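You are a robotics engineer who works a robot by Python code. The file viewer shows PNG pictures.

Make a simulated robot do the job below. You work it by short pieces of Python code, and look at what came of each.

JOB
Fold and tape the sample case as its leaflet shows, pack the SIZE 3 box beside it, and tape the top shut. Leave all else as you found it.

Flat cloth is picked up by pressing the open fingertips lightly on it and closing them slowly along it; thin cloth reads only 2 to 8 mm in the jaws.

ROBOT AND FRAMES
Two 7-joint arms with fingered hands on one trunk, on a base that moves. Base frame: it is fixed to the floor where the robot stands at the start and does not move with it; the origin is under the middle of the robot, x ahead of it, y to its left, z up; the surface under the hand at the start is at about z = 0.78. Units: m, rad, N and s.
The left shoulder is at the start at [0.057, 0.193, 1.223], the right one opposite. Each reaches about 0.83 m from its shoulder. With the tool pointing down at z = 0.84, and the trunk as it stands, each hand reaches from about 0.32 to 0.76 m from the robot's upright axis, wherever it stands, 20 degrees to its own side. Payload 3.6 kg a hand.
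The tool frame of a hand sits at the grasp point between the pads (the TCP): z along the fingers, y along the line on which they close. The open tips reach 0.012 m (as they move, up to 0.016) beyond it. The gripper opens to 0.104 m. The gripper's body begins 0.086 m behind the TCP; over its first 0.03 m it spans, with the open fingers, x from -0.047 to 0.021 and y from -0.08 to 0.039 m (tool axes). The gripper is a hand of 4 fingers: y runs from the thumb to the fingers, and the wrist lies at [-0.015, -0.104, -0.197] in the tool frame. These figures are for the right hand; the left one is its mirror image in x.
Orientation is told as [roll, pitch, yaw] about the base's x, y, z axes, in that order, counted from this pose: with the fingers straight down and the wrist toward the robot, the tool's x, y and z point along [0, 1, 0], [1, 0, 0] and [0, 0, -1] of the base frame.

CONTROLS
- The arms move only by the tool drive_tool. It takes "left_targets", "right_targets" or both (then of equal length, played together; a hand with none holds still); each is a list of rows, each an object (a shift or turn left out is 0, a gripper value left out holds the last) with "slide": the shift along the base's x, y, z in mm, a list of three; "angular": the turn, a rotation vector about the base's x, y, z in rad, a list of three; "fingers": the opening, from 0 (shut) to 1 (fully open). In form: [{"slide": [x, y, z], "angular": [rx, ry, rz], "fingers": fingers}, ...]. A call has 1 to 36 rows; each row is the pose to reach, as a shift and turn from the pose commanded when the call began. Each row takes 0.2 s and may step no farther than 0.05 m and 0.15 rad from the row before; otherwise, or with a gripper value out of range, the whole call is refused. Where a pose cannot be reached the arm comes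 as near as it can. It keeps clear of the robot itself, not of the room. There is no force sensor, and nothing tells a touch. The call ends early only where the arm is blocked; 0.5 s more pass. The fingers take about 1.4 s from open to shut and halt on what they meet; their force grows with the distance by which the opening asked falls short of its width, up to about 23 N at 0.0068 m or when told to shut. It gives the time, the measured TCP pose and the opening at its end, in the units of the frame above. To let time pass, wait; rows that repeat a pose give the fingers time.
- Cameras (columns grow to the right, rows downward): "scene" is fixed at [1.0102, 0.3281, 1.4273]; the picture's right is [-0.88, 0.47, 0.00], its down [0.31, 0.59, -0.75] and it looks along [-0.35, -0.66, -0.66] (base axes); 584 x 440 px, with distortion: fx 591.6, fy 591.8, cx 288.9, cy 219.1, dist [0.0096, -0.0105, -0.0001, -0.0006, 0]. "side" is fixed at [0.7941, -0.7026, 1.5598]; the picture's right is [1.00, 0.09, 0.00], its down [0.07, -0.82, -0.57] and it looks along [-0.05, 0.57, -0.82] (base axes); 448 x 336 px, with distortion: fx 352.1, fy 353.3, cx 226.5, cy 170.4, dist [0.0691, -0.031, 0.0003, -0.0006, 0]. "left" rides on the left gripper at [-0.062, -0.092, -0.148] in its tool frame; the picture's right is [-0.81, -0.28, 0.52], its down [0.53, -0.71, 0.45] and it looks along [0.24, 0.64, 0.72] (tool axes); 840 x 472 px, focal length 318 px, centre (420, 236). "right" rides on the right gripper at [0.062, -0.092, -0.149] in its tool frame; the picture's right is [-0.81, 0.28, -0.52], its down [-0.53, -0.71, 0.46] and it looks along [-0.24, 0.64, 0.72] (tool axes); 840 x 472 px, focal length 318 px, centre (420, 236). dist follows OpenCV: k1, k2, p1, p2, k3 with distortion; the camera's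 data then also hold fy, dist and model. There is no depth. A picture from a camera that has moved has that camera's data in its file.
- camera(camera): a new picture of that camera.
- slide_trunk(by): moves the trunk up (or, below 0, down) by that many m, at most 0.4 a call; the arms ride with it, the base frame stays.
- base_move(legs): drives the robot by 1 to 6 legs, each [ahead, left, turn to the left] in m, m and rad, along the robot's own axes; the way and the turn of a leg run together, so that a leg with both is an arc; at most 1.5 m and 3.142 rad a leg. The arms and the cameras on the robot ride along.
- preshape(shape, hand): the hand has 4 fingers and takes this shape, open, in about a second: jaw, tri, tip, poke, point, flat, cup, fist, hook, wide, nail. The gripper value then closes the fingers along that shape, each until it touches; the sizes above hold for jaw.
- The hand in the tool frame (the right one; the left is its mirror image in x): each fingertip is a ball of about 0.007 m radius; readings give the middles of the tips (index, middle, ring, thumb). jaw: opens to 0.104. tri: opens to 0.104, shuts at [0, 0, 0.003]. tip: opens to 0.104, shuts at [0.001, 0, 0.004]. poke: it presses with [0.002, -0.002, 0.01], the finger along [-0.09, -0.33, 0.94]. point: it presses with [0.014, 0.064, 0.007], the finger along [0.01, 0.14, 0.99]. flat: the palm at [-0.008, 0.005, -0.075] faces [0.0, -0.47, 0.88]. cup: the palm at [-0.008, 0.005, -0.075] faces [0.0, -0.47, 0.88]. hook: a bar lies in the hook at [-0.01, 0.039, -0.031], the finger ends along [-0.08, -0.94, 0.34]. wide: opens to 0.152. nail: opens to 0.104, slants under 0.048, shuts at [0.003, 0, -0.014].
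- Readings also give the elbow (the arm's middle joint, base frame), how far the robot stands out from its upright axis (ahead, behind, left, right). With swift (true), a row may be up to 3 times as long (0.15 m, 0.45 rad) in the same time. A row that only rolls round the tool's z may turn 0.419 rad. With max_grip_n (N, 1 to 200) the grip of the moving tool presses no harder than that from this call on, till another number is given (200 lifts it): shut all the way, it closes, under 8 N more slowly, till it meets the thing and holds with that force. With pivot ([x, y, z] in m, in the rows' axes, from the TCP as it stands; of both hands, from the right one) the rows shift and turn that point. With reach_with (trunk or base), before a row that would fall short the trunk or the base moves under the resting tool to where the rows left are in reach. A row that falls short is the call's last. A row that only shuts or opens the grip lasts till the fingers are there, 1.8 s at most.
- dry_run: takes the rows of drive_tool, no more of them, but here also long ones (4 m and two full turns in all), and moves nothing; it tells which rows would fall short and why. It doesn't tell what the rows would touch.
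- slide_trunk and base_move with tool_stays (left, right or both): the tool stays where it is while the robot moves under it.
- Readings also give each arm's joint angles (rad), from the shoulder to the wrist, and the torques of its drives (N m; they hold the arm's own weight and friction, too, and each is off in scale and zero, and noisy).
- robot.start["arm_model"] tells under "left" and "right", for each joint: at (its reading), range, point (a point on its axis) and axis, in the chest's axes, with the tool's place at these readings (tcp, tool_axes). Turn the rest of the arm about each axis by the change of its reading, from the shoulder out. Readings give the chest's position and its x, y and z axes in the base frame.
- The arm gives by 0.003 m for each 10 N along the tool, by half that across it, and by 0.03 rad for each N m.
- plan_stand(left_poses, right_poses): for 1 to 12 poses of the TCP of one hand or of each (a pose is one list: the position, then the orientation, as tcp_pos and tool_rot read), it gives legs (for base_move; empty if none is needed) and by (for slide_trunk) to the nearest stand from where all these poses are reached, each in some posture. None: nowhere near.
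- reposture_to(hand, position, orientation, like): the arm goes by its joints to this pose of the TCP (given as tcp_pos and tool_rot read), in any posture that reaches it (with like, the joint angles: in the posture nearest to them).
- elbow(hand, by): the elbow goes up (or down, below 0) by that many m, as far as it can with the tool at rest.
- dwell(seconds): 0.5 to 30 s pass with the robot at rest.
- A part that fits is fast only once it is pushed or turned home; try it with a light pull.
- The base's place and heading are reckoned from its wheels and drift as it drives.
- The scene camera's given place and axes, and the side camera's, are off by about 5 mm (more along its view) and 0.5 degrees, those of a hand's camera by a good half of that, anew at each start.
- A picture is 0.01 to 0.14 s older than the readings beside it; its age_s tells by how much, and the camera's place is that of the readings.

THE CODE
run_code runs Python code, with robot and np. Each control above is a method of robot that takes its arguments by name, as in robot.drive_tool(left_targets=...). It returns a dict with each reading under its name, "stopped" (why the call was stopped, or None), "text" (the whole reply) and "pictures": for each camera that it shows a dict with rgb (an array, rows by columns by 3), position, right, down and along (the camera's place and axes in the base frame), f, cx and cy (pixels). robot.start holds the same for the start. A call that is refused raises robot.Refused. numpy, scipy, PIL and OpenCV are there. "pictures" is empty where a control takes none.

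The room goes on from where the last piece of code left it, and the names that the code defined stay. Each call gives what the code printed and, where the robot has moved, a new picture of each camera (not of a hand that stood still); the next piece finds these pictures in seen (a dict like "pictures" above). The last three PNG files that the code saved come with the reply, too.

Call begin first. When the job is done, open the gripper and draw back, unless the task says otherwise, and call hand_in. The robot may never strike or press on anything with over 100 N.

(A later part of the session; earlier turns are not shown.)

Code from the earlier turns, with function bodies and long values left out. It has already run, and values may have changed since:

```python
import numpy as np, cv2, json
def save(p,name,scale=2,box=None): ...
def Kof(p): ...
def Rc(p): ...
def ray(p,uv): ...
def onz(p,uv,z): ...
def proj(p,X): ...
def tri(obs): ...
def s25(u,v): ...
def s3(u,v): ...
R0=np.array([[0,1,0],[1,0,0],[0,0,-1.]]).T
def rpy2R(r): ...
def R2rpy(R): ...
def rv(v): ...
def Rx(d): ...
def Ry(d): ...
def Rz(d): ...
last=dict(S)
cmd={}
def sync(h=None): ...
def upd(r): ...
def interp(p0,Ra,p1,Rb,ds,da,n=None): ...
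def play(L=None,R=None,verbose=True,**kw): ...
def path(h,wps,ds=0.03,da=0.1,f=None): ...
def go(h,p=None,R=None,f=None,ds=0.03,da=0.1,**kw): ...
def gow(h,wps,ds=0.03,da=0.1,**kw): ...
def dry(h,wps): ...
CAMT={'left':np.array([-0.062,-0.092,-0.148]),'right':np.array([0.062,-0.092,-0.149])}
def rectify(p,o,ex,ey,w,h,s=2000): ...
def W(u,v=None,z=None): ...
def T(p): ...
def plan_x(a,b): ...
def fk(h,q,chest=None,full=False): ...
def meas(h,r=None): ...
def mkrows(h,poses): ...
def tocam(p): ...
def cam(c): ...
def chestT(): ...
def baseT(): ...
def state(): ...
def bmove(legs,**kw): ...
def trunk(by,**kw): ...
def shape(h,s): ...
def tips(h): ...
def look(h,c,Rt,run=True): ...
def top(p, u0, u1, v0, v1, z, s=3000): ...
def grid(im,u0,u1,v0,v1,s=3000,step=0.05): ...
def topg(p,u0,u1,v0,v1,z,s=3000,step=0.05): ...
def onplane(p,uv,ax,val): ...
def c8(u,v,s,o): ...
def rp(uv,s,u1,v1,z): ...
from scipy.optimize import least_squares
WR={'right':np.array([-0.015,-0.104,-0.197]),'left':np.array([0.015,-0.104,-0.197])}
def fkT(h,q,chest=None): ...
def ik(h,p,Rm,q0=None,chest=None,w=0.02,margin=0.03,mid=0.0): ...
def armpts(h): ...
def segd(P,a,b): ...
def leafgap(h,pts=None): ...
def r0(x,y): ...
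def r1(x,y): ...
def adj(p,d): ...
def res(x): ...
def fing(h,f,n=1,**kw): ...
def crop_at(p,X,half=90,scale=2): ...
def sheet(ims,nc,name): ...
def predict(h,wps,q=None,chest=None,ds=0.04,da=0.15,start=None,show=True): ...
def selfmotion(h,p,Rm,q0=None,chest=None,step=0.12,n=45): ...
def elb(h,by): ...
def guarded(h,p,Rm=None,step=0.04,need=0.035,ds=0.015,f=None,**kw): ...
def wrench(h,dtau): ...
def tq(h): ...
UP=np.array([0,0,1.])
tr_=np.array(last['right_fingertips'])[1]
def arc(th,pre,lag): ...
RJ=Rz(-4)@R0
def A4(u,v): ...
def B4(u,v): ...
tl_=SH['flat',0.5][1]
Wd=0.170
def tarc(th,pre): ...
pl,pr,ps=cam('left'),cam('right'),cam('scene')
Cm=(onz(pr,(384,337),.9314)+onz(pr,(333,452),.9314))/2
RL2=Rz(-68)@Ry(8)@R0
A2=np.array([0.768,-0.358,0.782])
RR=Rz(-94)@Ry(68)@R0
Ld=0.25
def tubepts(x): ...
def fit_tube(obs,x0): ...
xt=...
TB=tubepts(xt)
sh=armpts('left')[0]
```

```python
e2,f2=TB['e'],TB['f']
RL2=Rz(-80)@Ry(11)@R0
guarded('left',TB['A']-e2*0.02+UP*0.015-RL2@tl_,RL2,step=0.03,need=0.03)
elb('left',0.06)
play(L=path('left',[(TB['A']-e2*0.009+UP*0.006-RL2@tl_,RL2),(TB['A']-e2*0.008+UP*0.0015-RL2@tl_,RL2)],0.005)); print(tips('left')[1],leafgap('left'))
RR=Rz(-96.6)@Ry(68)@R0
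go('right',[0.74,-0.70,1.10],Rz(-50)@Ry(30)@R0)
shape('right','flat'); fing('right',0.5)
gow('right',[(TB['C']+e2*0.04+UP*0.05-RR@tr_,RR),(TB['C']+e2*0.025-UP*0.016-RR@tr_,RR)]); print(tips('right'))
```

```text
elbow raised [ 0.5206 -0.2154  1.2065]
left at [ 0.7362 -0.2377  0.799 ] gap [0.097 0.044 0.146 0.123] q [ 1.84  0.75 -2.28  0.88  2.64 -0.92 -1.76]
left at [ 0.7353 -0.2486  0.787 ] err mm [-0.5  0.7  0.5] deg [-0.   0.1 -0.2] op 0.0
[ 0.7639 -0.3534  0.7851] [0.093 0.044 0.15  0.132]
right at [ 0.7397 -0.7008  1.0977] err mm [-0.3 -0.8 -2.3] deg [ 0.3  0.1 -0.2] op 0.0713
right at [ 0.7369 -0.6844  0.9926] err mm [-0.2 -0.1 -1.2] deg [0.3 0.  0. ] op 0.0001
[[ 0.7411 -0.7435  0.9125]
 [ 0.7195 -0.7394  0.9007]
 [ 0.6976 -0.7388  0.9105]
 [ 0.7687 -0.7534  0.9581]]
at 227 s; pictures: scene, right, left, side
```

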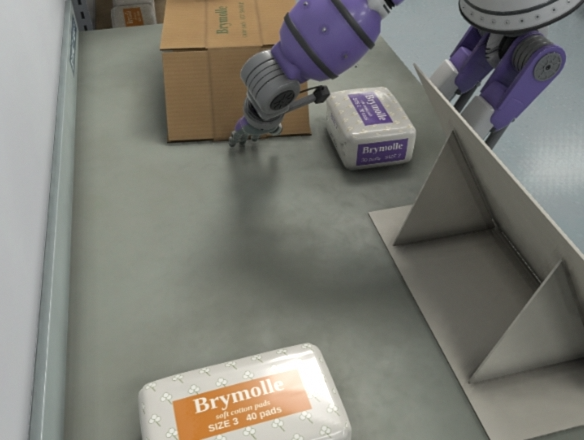

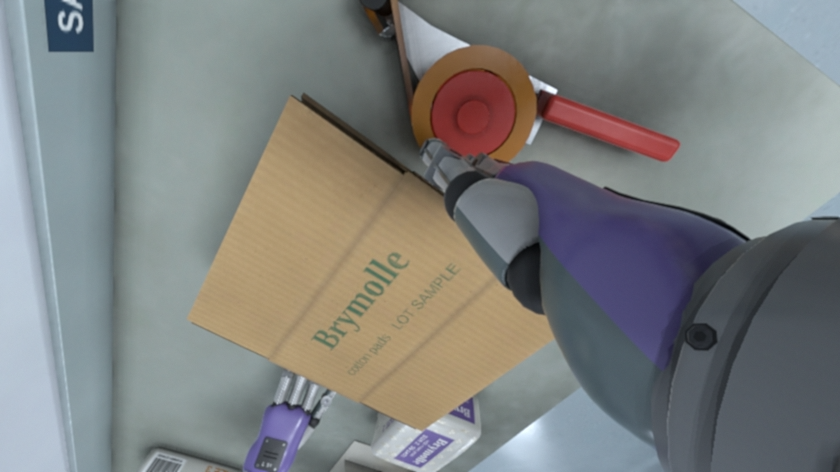

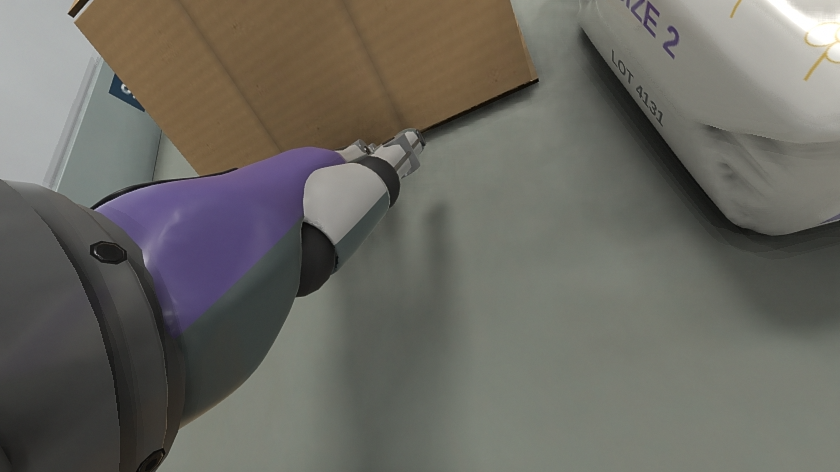

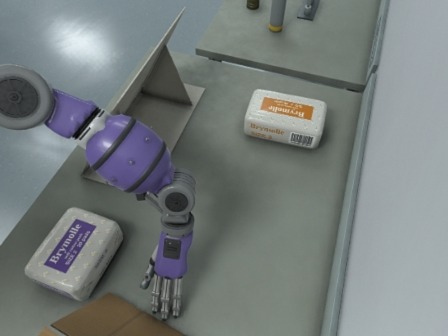

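```python
def arc2(th,gap=0.0):
    t=np.radians(th); C=TB['B']+Wd*(np.cos(t)*e2+np.sin(t)*UP)+UP*0.002
    s=max(t,np.pi/2); w=np.cos(s)*e2+np.sin(s)*UP; n=np.sin(s)*e2-np.cos(s)*UP
    return C-0.018*w+(0.006+gap)*n
tL=tq('left')
play(R=[(arc2(51,g)-RR@tr_,RR) for g in(0.012,0.006,0)],verbose=False)
ims=[]
for ths in [range(54,95,4),range(98,111,4),range(113,126,3)]:
    play(R=[(arc2(t)-RR@tr_,RR) for t in ths],verbose=False)
    print(ths[-1],tips('left')[1],tips('right')[1],wrench('left',tq('left')-tL).round(1))
    ims.append(cam('scene')['rgb'][:220,120:400]); ims.append(cam('side')['rgb'][116:,:280])
pk={c:cam(c) for c in('scene','side','right','left')}
sheet(ims,6,'a.png')
```

```text
94 [ 0.7642 -0.3531  0.7844] [ 0.7351 -0.6059  0.9366] [-1.2 -0.2  0.5]
110 [ 0.7635 -0.3531  0.7848] [ 0.7394 -0.5653  0.9308] [-0.5 -1.1  2.3]
125 [ 0.764  -0.3536  0.7859] [ 0.7439 -0.5339  0.9122] [ 0.6 -3.   1.5]
at 234 s; pictures: scene, right, left, side, a.png
```

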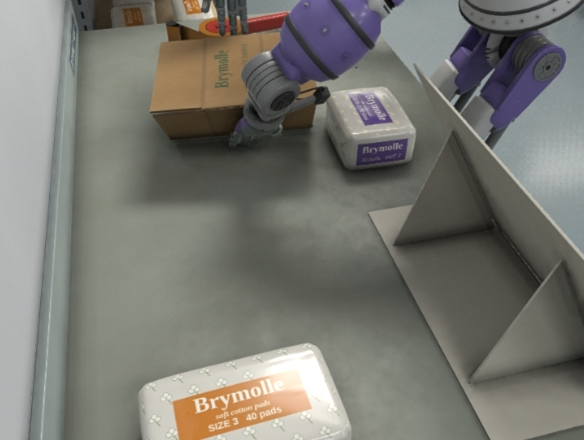

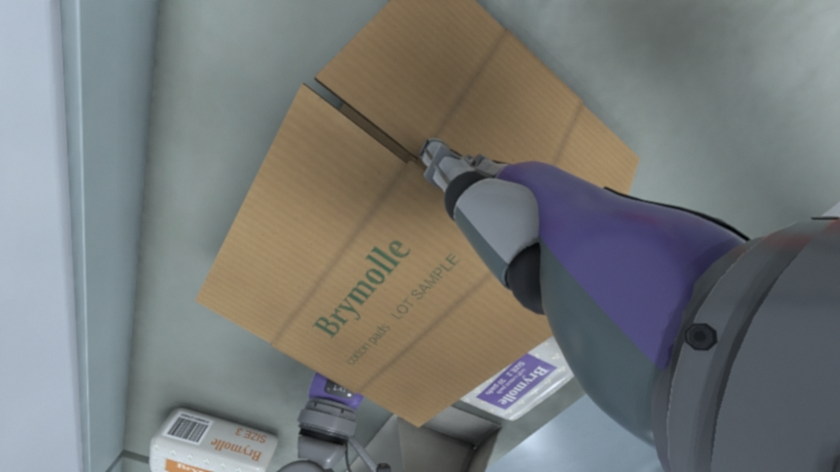

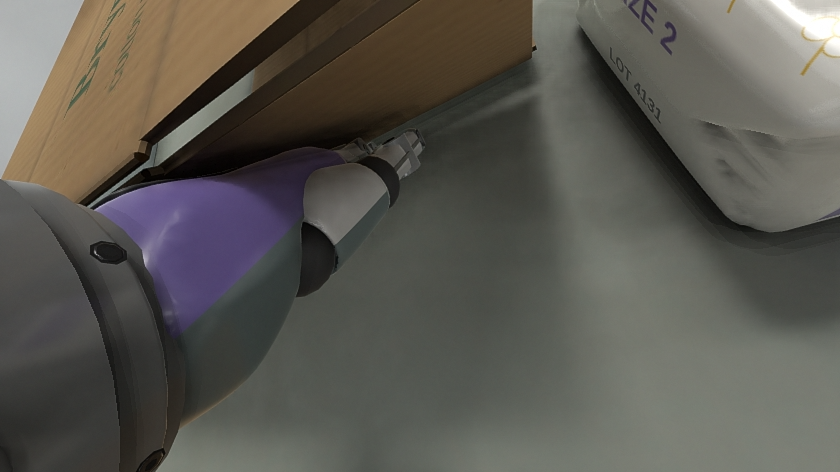

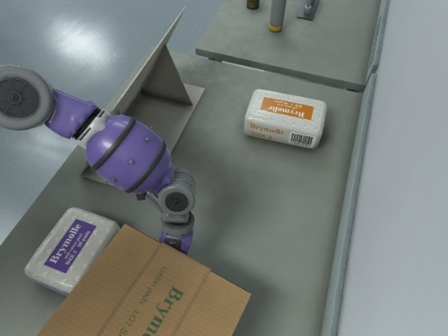

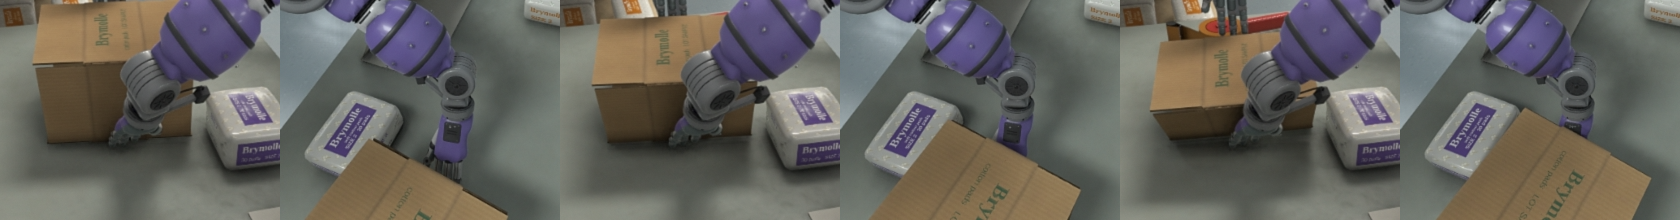

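```python
xt=fit_tube([(pk['scene'],'D',0.139,0.003,(150,112)),(pk['scene'],'C',0.139,-0.003,(161,42)),(pk['scene'],'A',0.138,0,(171,139)),(pk['side'],'D',-0.139,0.003,(125,225)),(pk['side'],'D',0.139,0.003,(251,294)),(pk['right'],'D',0.139,0.003,(197,301)),(pk['right'],'D',-0.139,0.003,(419,427)),(pk['right'],'C',0.139,-0.003,(304,84)),(pk['left'],'A',-0.138,0.002,(536,49))],[0.765,-0.37,-0.12,2.2])
play(R=[(arc2(t)-RR@tr_,RR) for t in range(122,77,-3)]+[(arc2(78,0.02)-RR@tr_,RR)])
```

```text
[ 0.7632 -0.3752] [ -7.407  131.0728] [  4.  -1.   2.   3.  -2.   1.  -0.  -1.  -1.  -6.  -0.   1.   3. -13.   3.  -1.  -5.  23.]
right at [ 0.7444 -0.6153  1.0232] err mm [-0.7 -0.5 -2.3] deg [-0.   0.1 -0. ] op 0.0001
at 237 s; pictures: scene, right, left, side
```

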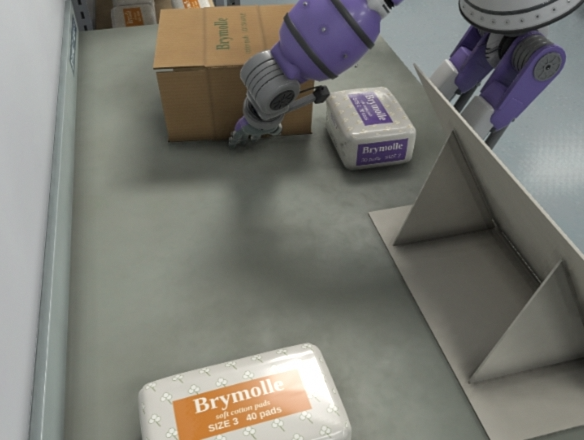

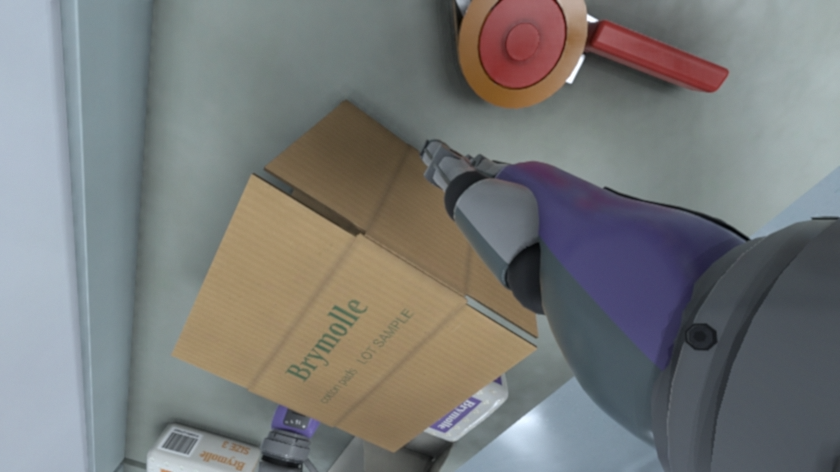

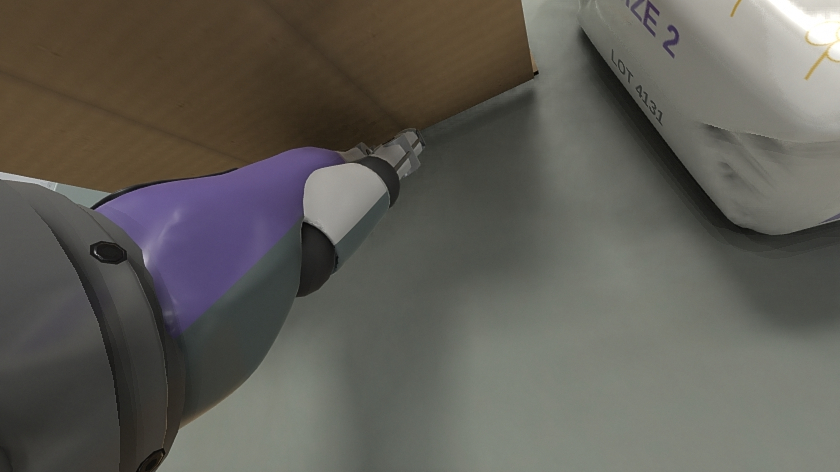

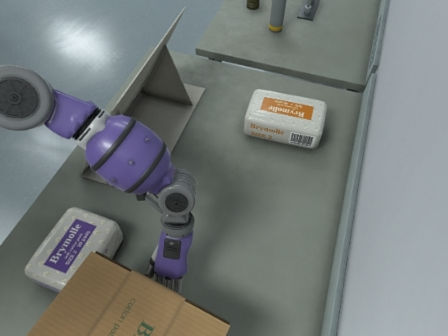

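```python
pk={c:cam(c) for c in('scene','side','right','left')}
xt=fit_tube([(pk['scene'],'D',0.139,0.003,(153,68)),(pk['scene'],'C',0.139,-0.003,(160,10)),(pk['scene'],'A',0.138,0,(168,142)),(pk['side'],'D',-0.139,0.003,(93,252)),(pk['side'],'D',0.139,0.003,(230,324)),(pk['right'],'D',0.139,0.003,(172,355)),(pk['right'],'D',-0.139,0.003,(395,452)),(pk['right'],'C',0.139,-0.003,(252,174)),(pk['right'],'C',-0.139,-0.003,(537,347)),(pk['right'],'B',0.138,0,(346,99)),(pk['left'],'A',-0.138,0.002,(538,73))],[0.765,-0.37,-0.12,1.6])
upd(robot.dwell(seconds=10))
p2=cam('right'); sheet([pk['right']['rgb'][80:,140:580],p2['rgb'][80:,140:580],np.abs(p2['rgb'].astype(int)-pk['right']['rgb']).clip(0,63).astype(np.uint8)[80:,140:580]*4],3,'a.png')
```

```text
[ 0.7604 -0.3719] [ -6.4206 101.6973] [ 3.  1.  2.  0.  2. -0. -1. -3.  0. -4. -1. -2. -2. -1.  1. -3. -1. -2. -2. -1.  2.  0.]
at 247 s; pictures: scene, side, a.png
```

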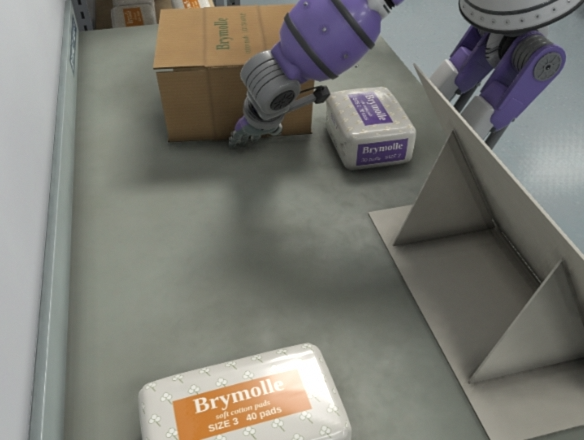

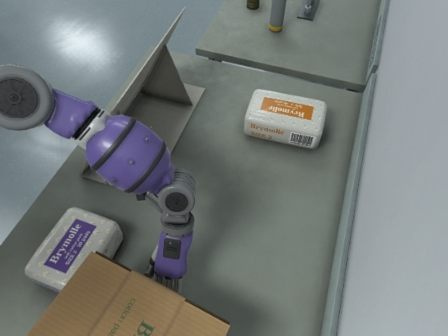

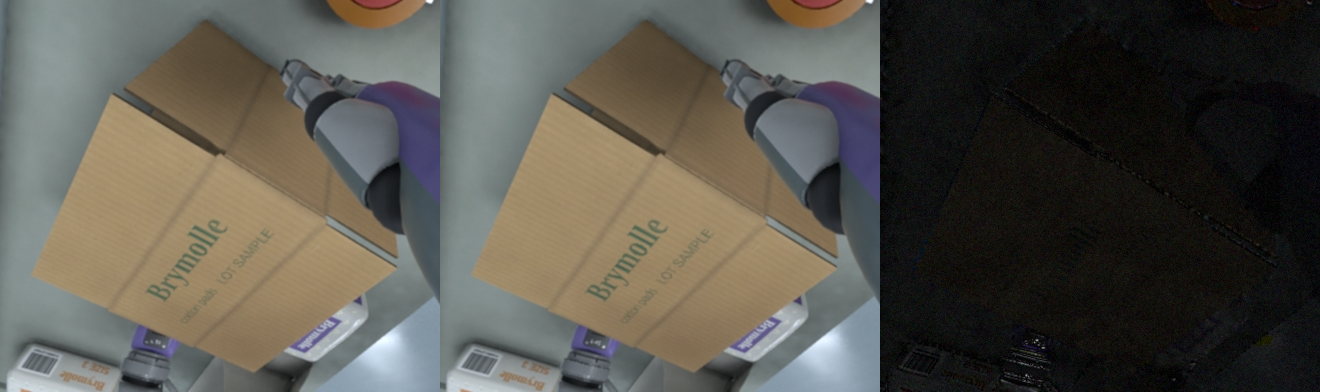

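```python
TB=tubepts(xt)
go('right',cmd['right'][0]+[0,-0.02,0.09])
go('left',cmd['left'][0]+[0,0.02,0.015],ds=0.01)
guarded('left',[0.74,-0.22,0.95],Rz(-70)@Ry(10)@R0,need=0.025)
guarded('left',[0.68,-0.25,1.10],Rz(-30)@Ry(-5)@R0)
shape('left','jaw')
gow('right',[([0.70,-0.66,1.10],Rz(-50)@Ry(25)@R0),([0.66,-0.68,1.06],Rz(0)@Ry(-20)@R0)])
shape('right','jaw')
bmove([[-0.14,0.0,0],[0,0.17,0]]); state(); print(leafgap('left'))
```

```text
right at [ 0.7439 -0.6358  1.1157] err mm [-1.3 -1.   0.2] deg [-0.   0.1  0. ] op 0.0001
left at [ 0.7352 -0.2285  0.8012] err mm [-0.6  0.8 -0.3] deg [ 0.   0.2 -0.1] op 0.0001
left at [ 0.7394 -0.2199  0.9495] gap [0.161 0.103 0.141 0.107] q [ 2.12  1.02 -2.06  1.2   2.26 -1.09 -1.28]
left at [ 0.6801 -0.2501  1.1004] gap [0.25  0.177 0.132 0.205] q [ 2.55  1.5  -1.99  1.93  1.75 -0.98 -0.11]
right at [ 0.6596 -0.68    1.0591] err mm [-0.4 -0.  -0.9] deg [-0.2  0.2  0.1] op 0.0001
left [ 0.54   -0.0806  1.1006] [ -0.1  -5.  -29.7] op 0.1017 jaw q [ 2.54  1.5  -1.99  1.93  1.75 -0.98 -0.12] el [0.17 0.08 1.24]
right [ 0.5206 -0.5102  1.0593] [ -0.1 -19.8   0.4] op 0.0945 jaw q [ 2.12  0.78 -1.82  2.5   0.55 -1.59  1.79] el [ 0.37 -0.81  1.26]
t 269.1 base [ 0.0706 -0.4184  0.0086] chest [ 0.1077 -0.4207  1.237 ] bow 22.3 trunk [-0.457, 0.079]
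[0.366 0.208 0.008 0.208]
at 269 s; pictures: scene, right, left, side
```

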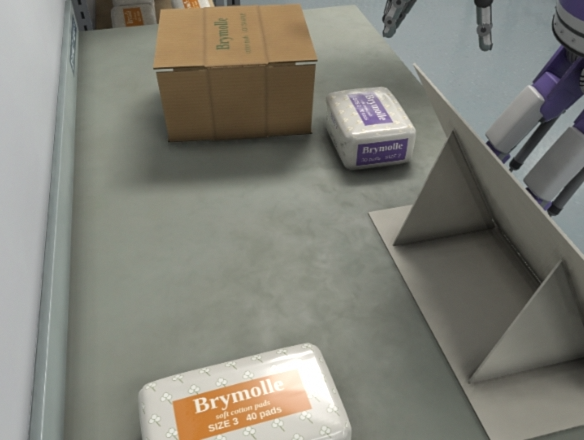

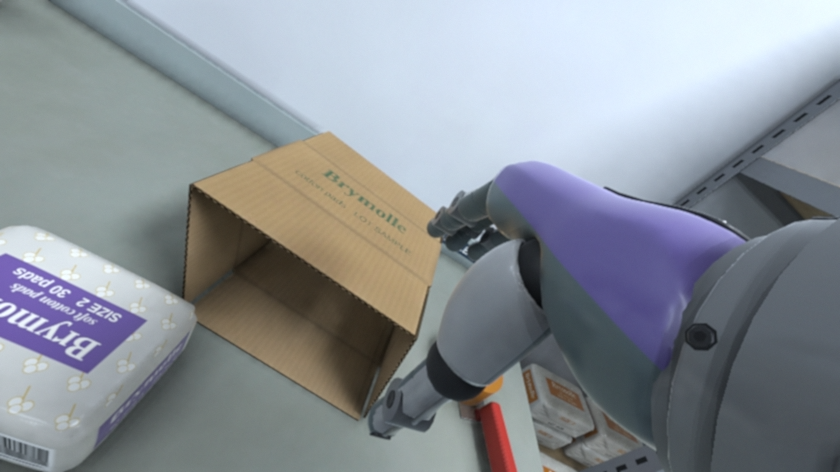

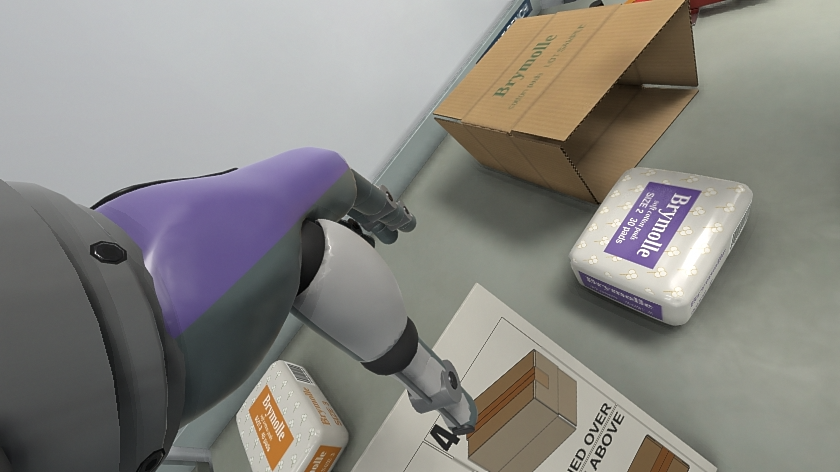

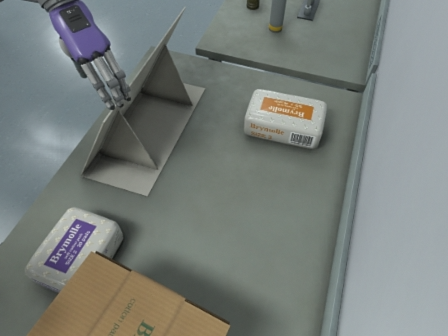

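```python
pl,pr,ps,pd=cam('left'),cam('right'),cam('scene'),cam('side')
go('left',cmd['left'][0]+[0,0,0.07])
print('Dn hands',tri([(pr,(190,185)),(pl,(561,143))]),'fixed',tri([(ps,(318,60)),(pd,(93,252))]))
print('Df hands',tri([(pr,(329,132)),(pl,(433,113))]),'fixed',tri([(ps,(153,68)),(pd,(230,324))]))
print('Bn hands',tri([(pr,(362,419)),(pl,(699,89))]))
print('Cn',onz(pr,(415,336),0.953),onz(pr,(190,185),0.953))
Pp=np.array([0.633,-0.463,0.965])
Rg=lambda pit,yaw=-6.4: Rz(yaw)@Ry(pit)@R0
q=predict('right',[(Pp+[-0.07,0,0.03],Rg(-68)),(Pp,Rg(-68)),([0.66,-0.45,1.09],Rg(-45)),([0.70,-0.43,1.12],Rg(-10))])
dry('right',[(Pp+[-0.07,0,0.03],Rg(-68)),(Pp,Rg(-68)),([0.66,-0.45,1.09],Rg(-45)),([0.70,-0.43,1.12],Rg(-10))])
```

```text
left at [ 0.5393 -0.0794  1.1697] err mm [-0.7  1.2 -0.9] deg [-0.1  0.1  0.2] op 0.1017
Dn hands (array([ 0.6326, -0.3255,  0.9474]), [0.0024, 0.0024]) fixed (array([ 0.6287, -0.3296,  0.9512]), [0.001, 0.001])
Df hands (array([ 0.9091, -0.3589,  0.9512]), [0.0008, 0.0008]) fixed (array([ 0.9049, -0.3615,  0.9517]), [0.0017, 0.0017])
Bn hands (array([ 0.6017, -0.6105,  0.7782]), [0.002, 0.002])
Cn [ 0.5994 -0.5719  0.953 ] [ 0.6228 -0.3291  0.953 ]
right [ 0.563 -0.463  0.995] err 0.007 q [ 1.47  0.44 -2.    2.02 -0.87 -1.98  1.81] el [ 0.38 -0.72  1.08] wr [ 0.34 -0.45  0.97] leaf [0.555 0.305 0.291 0.25 ]
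right [ 0.633 -0.463  0.965] err 0.000 q [ 1.47  0.4  -1.96  1.74 -0.79 -1.78  1.97] el [ 0.39 -0.71  1.08] wr [ 0.41 -0.45  0.94] leaf [0.544 0.281 0.287 0.233]
right [ 0.66 -0.45  1.09] err 0.000 q [ 1.75  0.48 -1.59  2.03 -0.07 -1.66  1.61] el [ 0.41 -0.73  1.17] wr [ 0.45 -0.44  1.16] leaf [0.555 0.284 0.281 0.232]
right [ 0.7  -0.43  1.12] err 0.000 q [ 1.92  0.31 -1.3   1.52  0.73 -1.57  1.21] el [ 0.43 -0.68  1.22] wr [ 0.56 -0.43  1.3 ] leaf [0.535 0.3   0.286 0.244]
every row is in reach
at 273 s; pictures: scene, left, side
```

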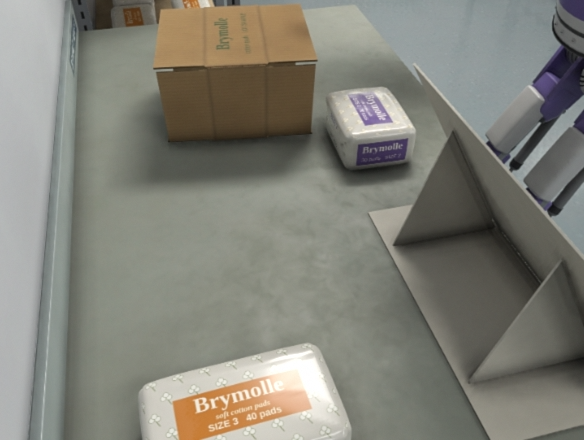

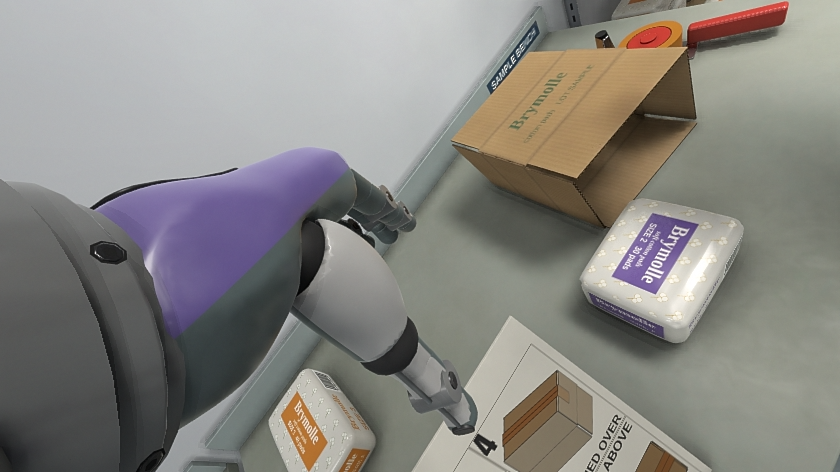

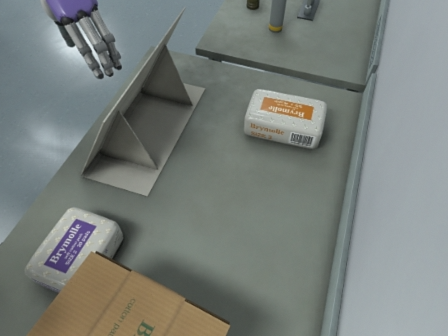

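```python
Pp=np.array([0.633,-0.468,0.953]); ff=np.array([0.994,-0.112,0])
gow('right',[([0.56,-0.48,1.02],Rg(-45),0.55),(Pp-ff*0.06+UP*0.012,Rg(-66),0.55)])
state()
gow('right',[(Pp,Rg(-68),0.55)],ds=0.012); print(tips('right'))
```

```text
right at [ 0.5742 -0.4594  0.9658] err mm [0.8 1.9 0.8] deg [ 0.  -0.2  0.2] op 0.0575
left [ 0.5387 -0.0785  1.1702] [ -0.2  -5.  -29.6] op 0.1017 jaw q [ 2.61  1.44 -1.86  1.86  1.82 -1.16 -0.09] el [0.18 0.08 1.26]
right [ 0.5742 -0.4594  0.9658] [  0.2 -66.2  -6.4] op 0.0575 jaw q [ 1.55  0.36 -2.14  1.92 -0.72 -2.02  1.98] el [ 0.4  -0.69  1.1 ]
t 277.6 base [ 0.0706 -0.418   0.0086] chest [ 0.1088 -0.4193  1.2369] bow 22.2 trunk [-0.457, 0.079]
right at [ 0.6345 -0.4659  0.9538] err mm [1.5 2.1 0.8] deg [-0.1  0.2 -0. ] op 0.0575
[[ 0.6521 -0.4615  0.9854]
 [ 0.6498 -0.4784  0.9855]
 [ 0.6462 -0.4941  0.9878]
 [ 0.6242 -0.4647  0.9191]]
at 279 s; pictures: scene, right, side
```

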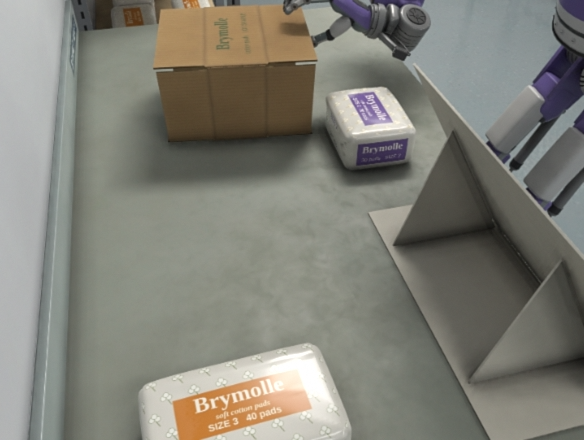

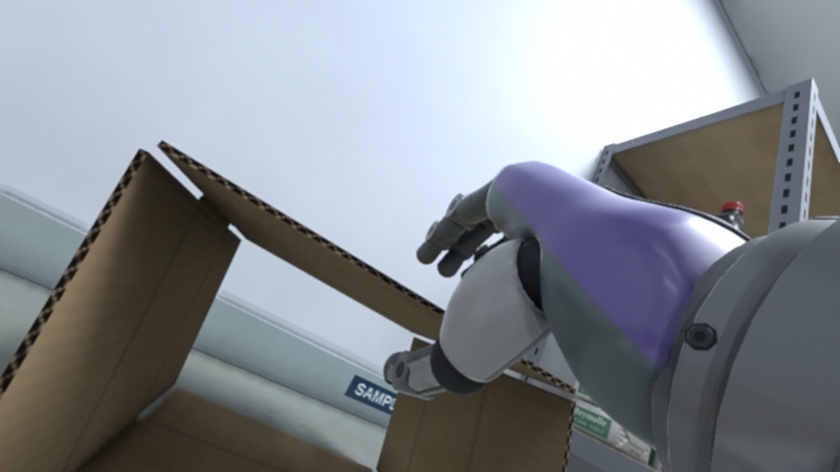

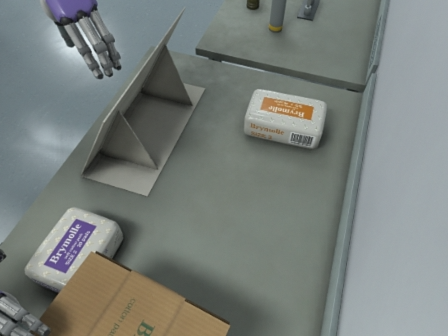

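```python
Pp=np.array([0.637,-0.470,0.956])
play(R=[(Pp,Rg(-68),0.3),(Pp,Rg(-68),0.15),(Pp,Rg(-68),0.0)],verbose=False); fing('right',0); print(last['right_opening'],tips('right'))
def flipP(b,u,v=-0.47,cl=0.006):
    t=np.radians(b); return np.array([u,v,0.781+0.253*np.sin(t)+0.169*np.cos(t)+cl])
wp=[(flipP(b,u),Rg(pit),0) for b,u,pit in[(10,0.64,-66),(20,0.648,-60),(30,0.66,-53),(42,0.678,-43),(55,0.70,-32)]]
gow('right',wp,ds=0.015,da=0.06)
```

```text
0.0023 [[ 0.6447 -0.463   0.9592]
 [ 0.6421 -0.4799  0.9607]
 [ 0.6382 -0.4953  0.9612]
 [ 0.6363 -0.4679  0.9472]]
right at [ 0.701  -0.469   1.0902] err mm [ 1.  1. -1.] deg [-0.   0.1 -0.2] op 0.0015
at 286 s; pictures: scene, right, side
```

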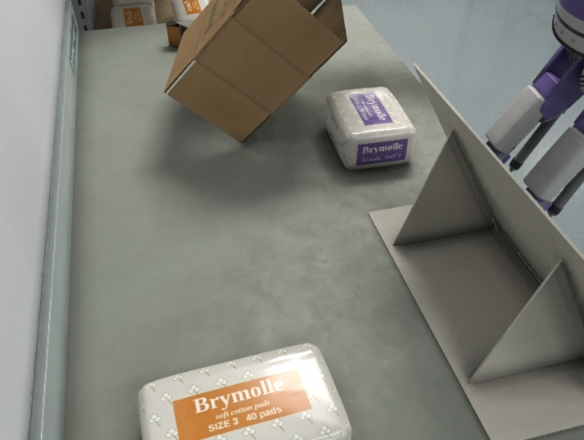

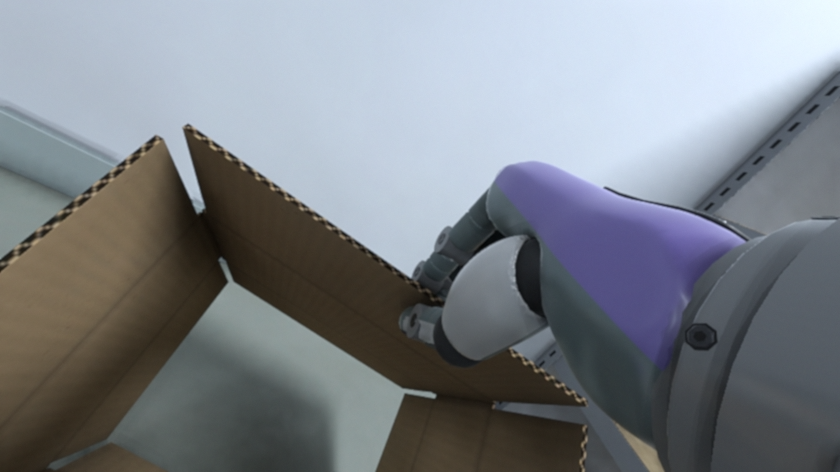

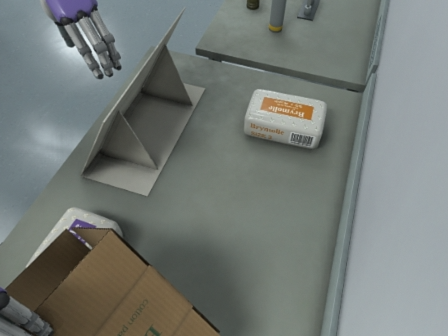

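```python
ps=cam('scene'); E=onz(ps,(241,142),.782); F_=onplane(ps,(165,91),1,E[1]+0.015); N_=onplane(ps,(347,41),1,E[1]+0.015); print(E,F_,N_,np.degrees(np.arctan2((N_-E)[2],-(N_-E)[0])))
bmove([[0.12,0,-0.008]],tool_stays='right'); state()
p0=cmd['right'][0]
wp=[(flipP(b,u,v),Rg(pit,yaw),0) for b,u,v,pit,yaw in[(62,0.72,-0.46,-22,-5),(70,0.745,-0.45,-12,-4),(78,0.775,-0.44,-3,-3)]]
gow('right',wp,ds=0.012,da=0.05); print(leafgap('left'))
```

```text
[ 0.7657 -0.3604  0.782 ] [ 0.8926 -0.3454  0.9153] [ 0.5723 -0.3454  0.9735] 44.713146734704544
left [ 0.659  -0.0828  1.1696] [ -0.2  -5.  -30.2] op 0.1017 jaw q [ 2.61  1.44 -1.86  1.86  1.82 -1.16 -0.09] el [0.3  0.08 1.26]
right [ 0.698  -0.4687  1.0918] [ -0.1 -32.3  -6.4] op 0.0012 jaw q [ 1.78  0.55 -1.49  2.29  0.22 -1.86  1.58] el [ 0.52 -0.75  1.18]
t 288.9 base [ 0.1846 -0.4159 -0.0024] chest [ 0.2247 -0.4184  1.237 ] bow 22.3 trunk [-0.457, 0.079]
right at [ 0.7761 -0.4379  1.0769] err mm [1.1 2.1 7.3] deg [ 0.3 -1.  -0.4] op 0.002
[0.268 0.23  0.112 0.234]
at 292 s; pictures: scene, right, left, side
```

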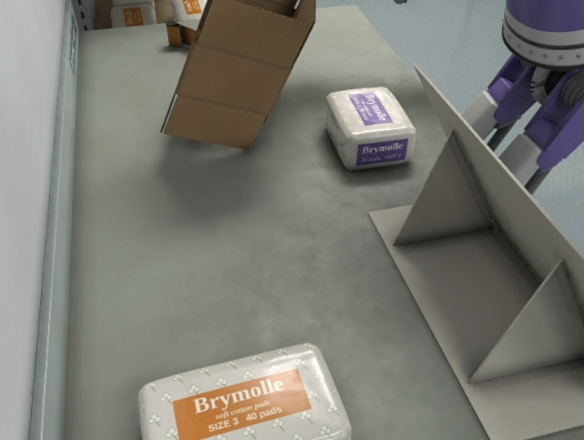

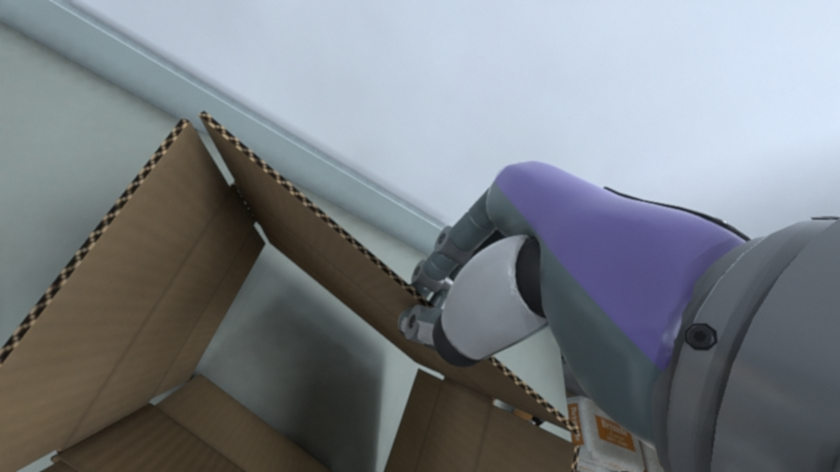

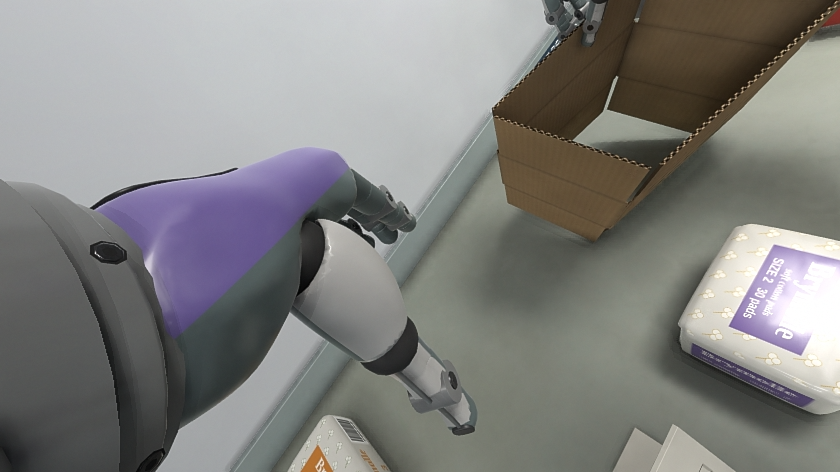

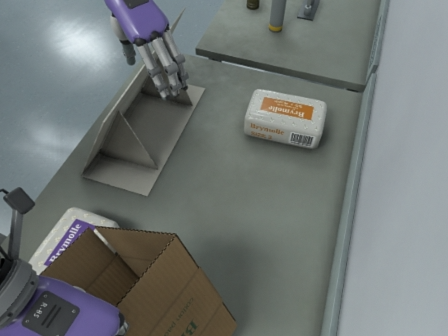

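```python
go('right',cmd['right'][0]+[0,0,0.04],ds=0.01)
go('right',None,Rg(8,-3),da=0.04)
pk={c:cam(c) for c in('scene','side','right','left')}
```

```text
right at [ 0.7741 -0.439   1.1099] err mm [-0.9  1.   0.3] deg [ 0.1 -0.  -0.1] op 0.0001
right at [ 0.7742 -0.4391  1.1104] err mm [-0.8  0.9  0.8] deg [-0.1  0.1 -0.1] op 0.0006
at 294 s; pictures: scene, right, side
```

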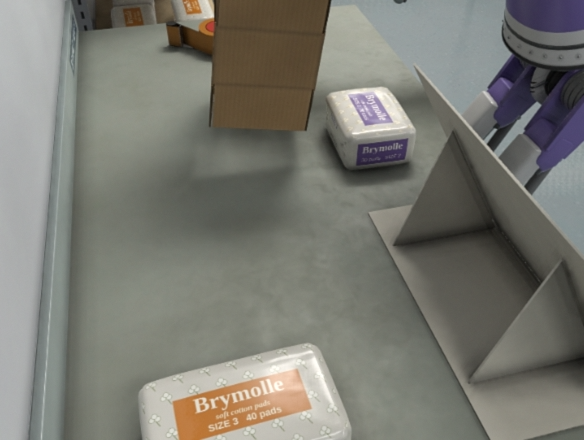

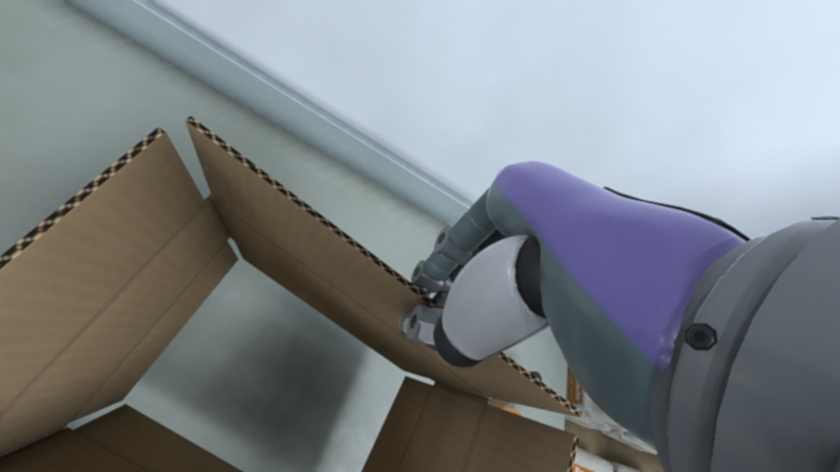

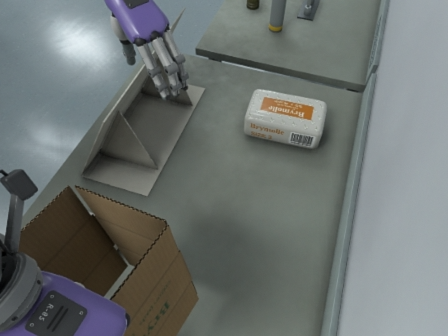

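```python
CN={'FL':(1,1),'NL':(-1,1),'NR':(-1,-1),'FR':(1,-1)}
def bxR(x): return Rz(x[3])@Ry(x[4])@Rx(x[5])
def bloc(x,k,z):
    a,b=CN[k]; s=np.radians(x[6]); return np.array([a*Wd/2*np.cos(s),b*Ld/2+a*Wd/2*np.sin(s),z])
def bpt(x,k,z): return x[:3]+bxR(x)@bloc(x,k,z)
def fit_box(obs,x0,free=(0,1,2,3,4,5,6),off=True):
    x0=np.array(x0,float); free=list(free); sc_=np.array([1,1,1,500,500,500,500.])[free]
    def un(y): x=x0.copy(); x[free]=y[:len(free)]*sc_; return x
    def rs(y):
        x=un(y); d=np.r_[y[-2:],0]; out=[]
        for p,k,z,uv in obs: out+=list(proj(p,bpt(x,k,z)+(d if 'dist' in p else 0))[0]-uv)
        return np.r_[out,y[-2:]/(0.003 if off else 1e-5)]
    so=least_squares(rs,np.r_[x0[free]/sc_,0,0],loss='soft_l1',f_scale=2); x=un(so.x)
    print('box',x[:3],'ypr',x[3:6].round(1),'shear',x[6].round(1),'fixcam off',so.x[-2:],'res',so.fun[:-2].round().astype(int)); return x
def draw_box(p,x,zs=(-.139,-.053,.053,.139),scale=1,box=None):
    im=p['rgb']; o=np.zeros(2)
    if box: im=im[box[1]:box[3],box[0]:box[2]]; o=np.array(box[:2])
    im=cv2.resize(im,None,fx=scale,fy=scale,interpolation=cv2.INTER_CUBIC); ks=list(CN)
    def ln(a,b):
        P=np.linspace(a,b,8); P=P[((P-p['position'])@p['along'])>0.02]
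        if len(P)>1: cv2.polylines(im,[(((proj(p,P)-o+.5)*scale-.5).clip(-9000,9000)*16).astype(np.int32)],False,(0,255,255),1,cv2.LINE_AA,4)
    for i in range(4):
        ln(bpt(x,ks[i],zs[0]),bpt(x,ks[i],zs[-1]))
        for z in zs: ln(bpt(x,ks[i],z),bpt(x,ks[i-1],z))
    return im
H2=0.139
xb=fit_box([(pk['side'],'FL',H2,(167,223)),(pk['side'],'NL',H2,(72,186)),(pk['side'],'FL',-H2,(199,298)),(pk['scene'],'FL',-H2,(209,127)),(pk['scene'],'NL',-H2,(307,131)),(pk['right'],'FL',H2,(180,120)),(pk['right'],'FR',H2,(584,424)),(pk['right'],'FL',-H2,(238,258)),(pk['right'],'NL',-H2,(126,403)),(pk['right'],'FR',-H2,(405,373))],[0.7,-0.44,0.98,0,0,0,10])
print([bpt(xb,k,-H2) for k in CN])
```

```text
box [ 0.6979 -0.4233  0.9822] ypr [-10.   -7.5  -1.6] shear 5.3 fixcam off [ 0.0027 -0.0026] res [ 0 -2  0  1  0 -1  1  0 -2 -1  0  0 -1  0  5  0 -1  0  1  0]
[array([ 0.8211, -0.3141,  0.8518]), array([ 0.6531, -0.3004,  0.8303]), array([ 0.609 , -0.5463,  0.837 ]), array([ 0.777 , -0.5601,  0.8586])]
at 294 s; pictures: none, as the robot has not moved
```

```python
ph,Rh=cmd['right']; Rb=bxR(xb); relp=Rb.T@(ph-xb[:3]); relR=Rb.T@Rh
def hand_for(c,Rb): return np.array(c)+Rb@relp,Rb@relR
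go('right',*hand_for([0.725,-0.42,0.985],Rz(-1)@Ry(-4)),ds=0.012,da=0.04)
bmove([[0.02,0.07,0]]); state()
p_,R_=hand_for([0.74,-0.345,0.935],Rz(0)@Ry(-1))
r=dry('right',[(p_,R_)])
if 'short' not in r['text']: go('right',p_,R_,ds=0.01,da=0.04)
print(leafgap('left'))
```

```text
right at [ 0.8107 -0.4274  1.106 ] err mm [-0.5  0.3 -1.3] deg [-0.   0.2 -0.2] op 0.0006
left [ 0.6782 -0.0144  1.1702] [ -0.2  -5.  -30.2] op 0.1017 jaw q [ 2.61  1.44 -1.86  1.86  1.82 -1.16 -0.09] el [0.32 0.15 1.26]
right [ 0.8295 -0.3578  1.1063] [ 1.9 11.2  6.2] op 0.0 jaw q [ 1.93  0.21 -1.18  1.14  1.09 -1.55  0.74] el [ 0.57 -0.58  1.23]
t 297.5 base [ 0.2076 -0.3517  0.0006] chest [ 0.2432 -0.3486  1.2368] bow 22.3 trunk [-0.457, 0.079]
every row is in reach
right at [ 0.833  -0.3503  1.0528] err mm [0.4 0.9 0.2] deg [ 0.1 -0.1  0.2] op 0.0
[0.253 0.224 0.126 0.235]
at 299 s; pictures: scene, right, left, side
```

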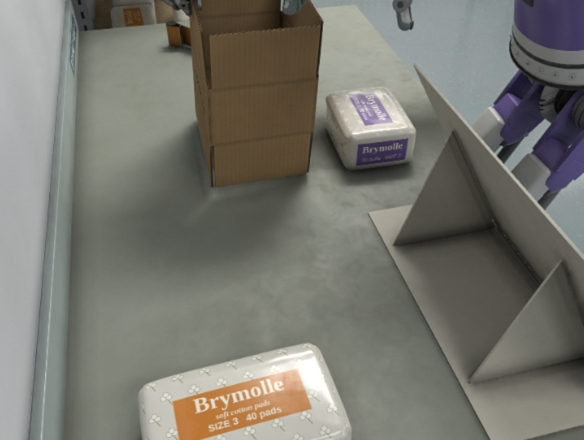

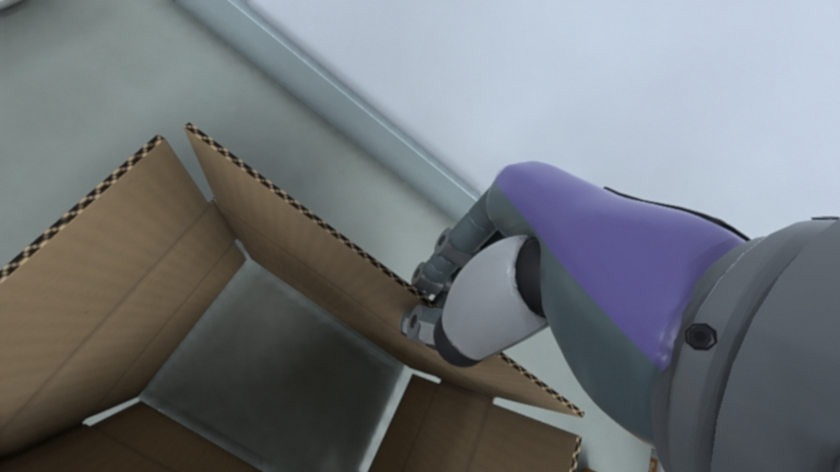

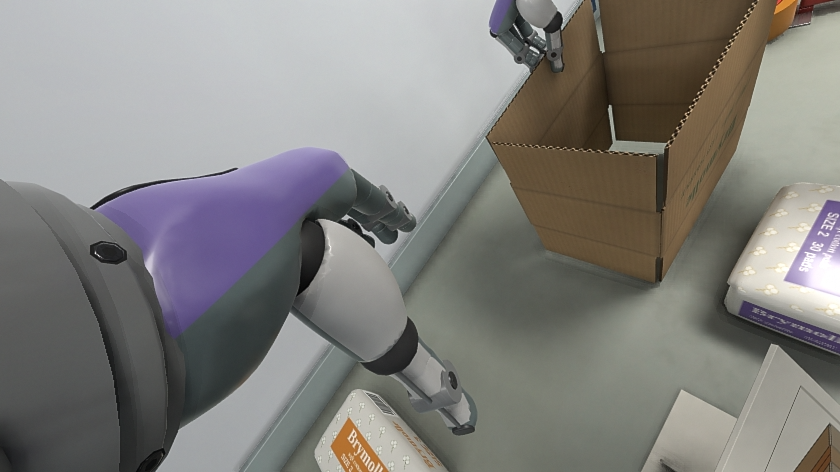

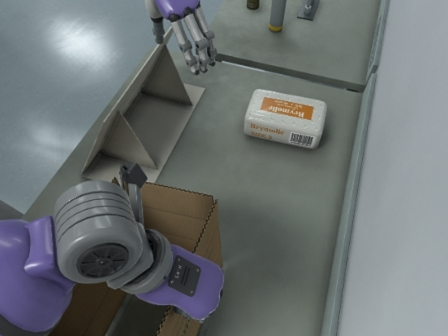

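```python
p0=cmd['right'][0].copy(); t0=tq('right')
for d in [0.005,0.009,0.012,0.015,0.018,0.021]:
    play(R=[(p0+[d*0.3,0,-d],cmd['right'][1])]*2,verbose=False)
    ez=(meas('right')[0]-cmd['right'][0])[2]; print(d,round(ez,4),wrench('right',tq('right')-t0).round(1))
    if ez>0.0025: break
fing('right',0.15); fing('right',0.4)
go('right',cmd['right'][0]+[-0.01,0,0.08],ds=0.015)
gow('right',[([0.74,-0.55,1.17],Rz(10)@Ry(0)@R0)])
pk={c:cam(c) for c in('scene','side','right','left')}
```

```text
0.005 -0.0006 [1.  1.6 0.1]
0.009 -0.0018 [ 1.3  1.8 -0.6]
0.012 0.0003 [ 0.5  1.7 -0.7]
0.015 0.0017 [ 0.4  1.2 -0.2]
0.018 0.0001 [-0.9  0.   0.3]
0.021 0.0035 [ 0.9  1.4 -5.5]
right at [ 0.8287 -0.352   1.1107] err mm [-0.2 -0.8 -0.9] deg [0.2 0.1 0.2] op 0.0392
right at [ 0.7411 -0.5494  1.1707] err mm [1.1 0.6 0.7] deg [-0.1 -0.1 -0.2] op 0.0395
at 309 s; pictures: scene, right, side
```

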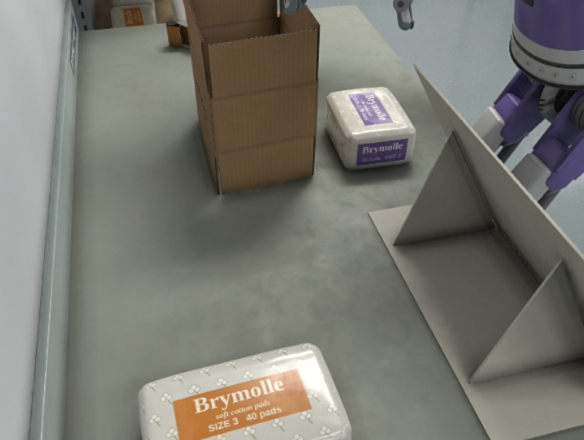

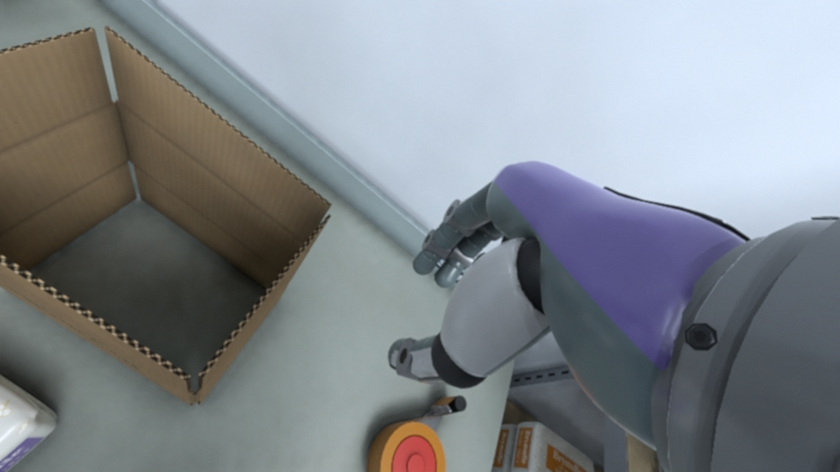

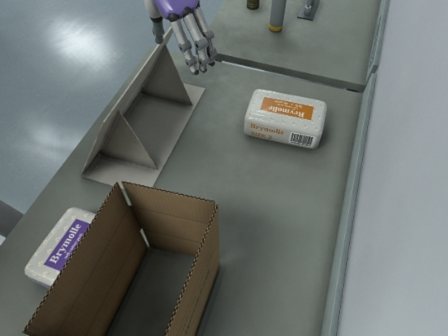

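```python
sheet([topg(pk[c],0.62,0.87,-0.51,-0.18,z,1700) for z in(1.057,0.781) for c in('right','side','left')],3,'a.png')
save(pk['left'],'b.png',2,(440,0,840,320))
```

```text
at 309 s; pictures: a.png, b.png
```

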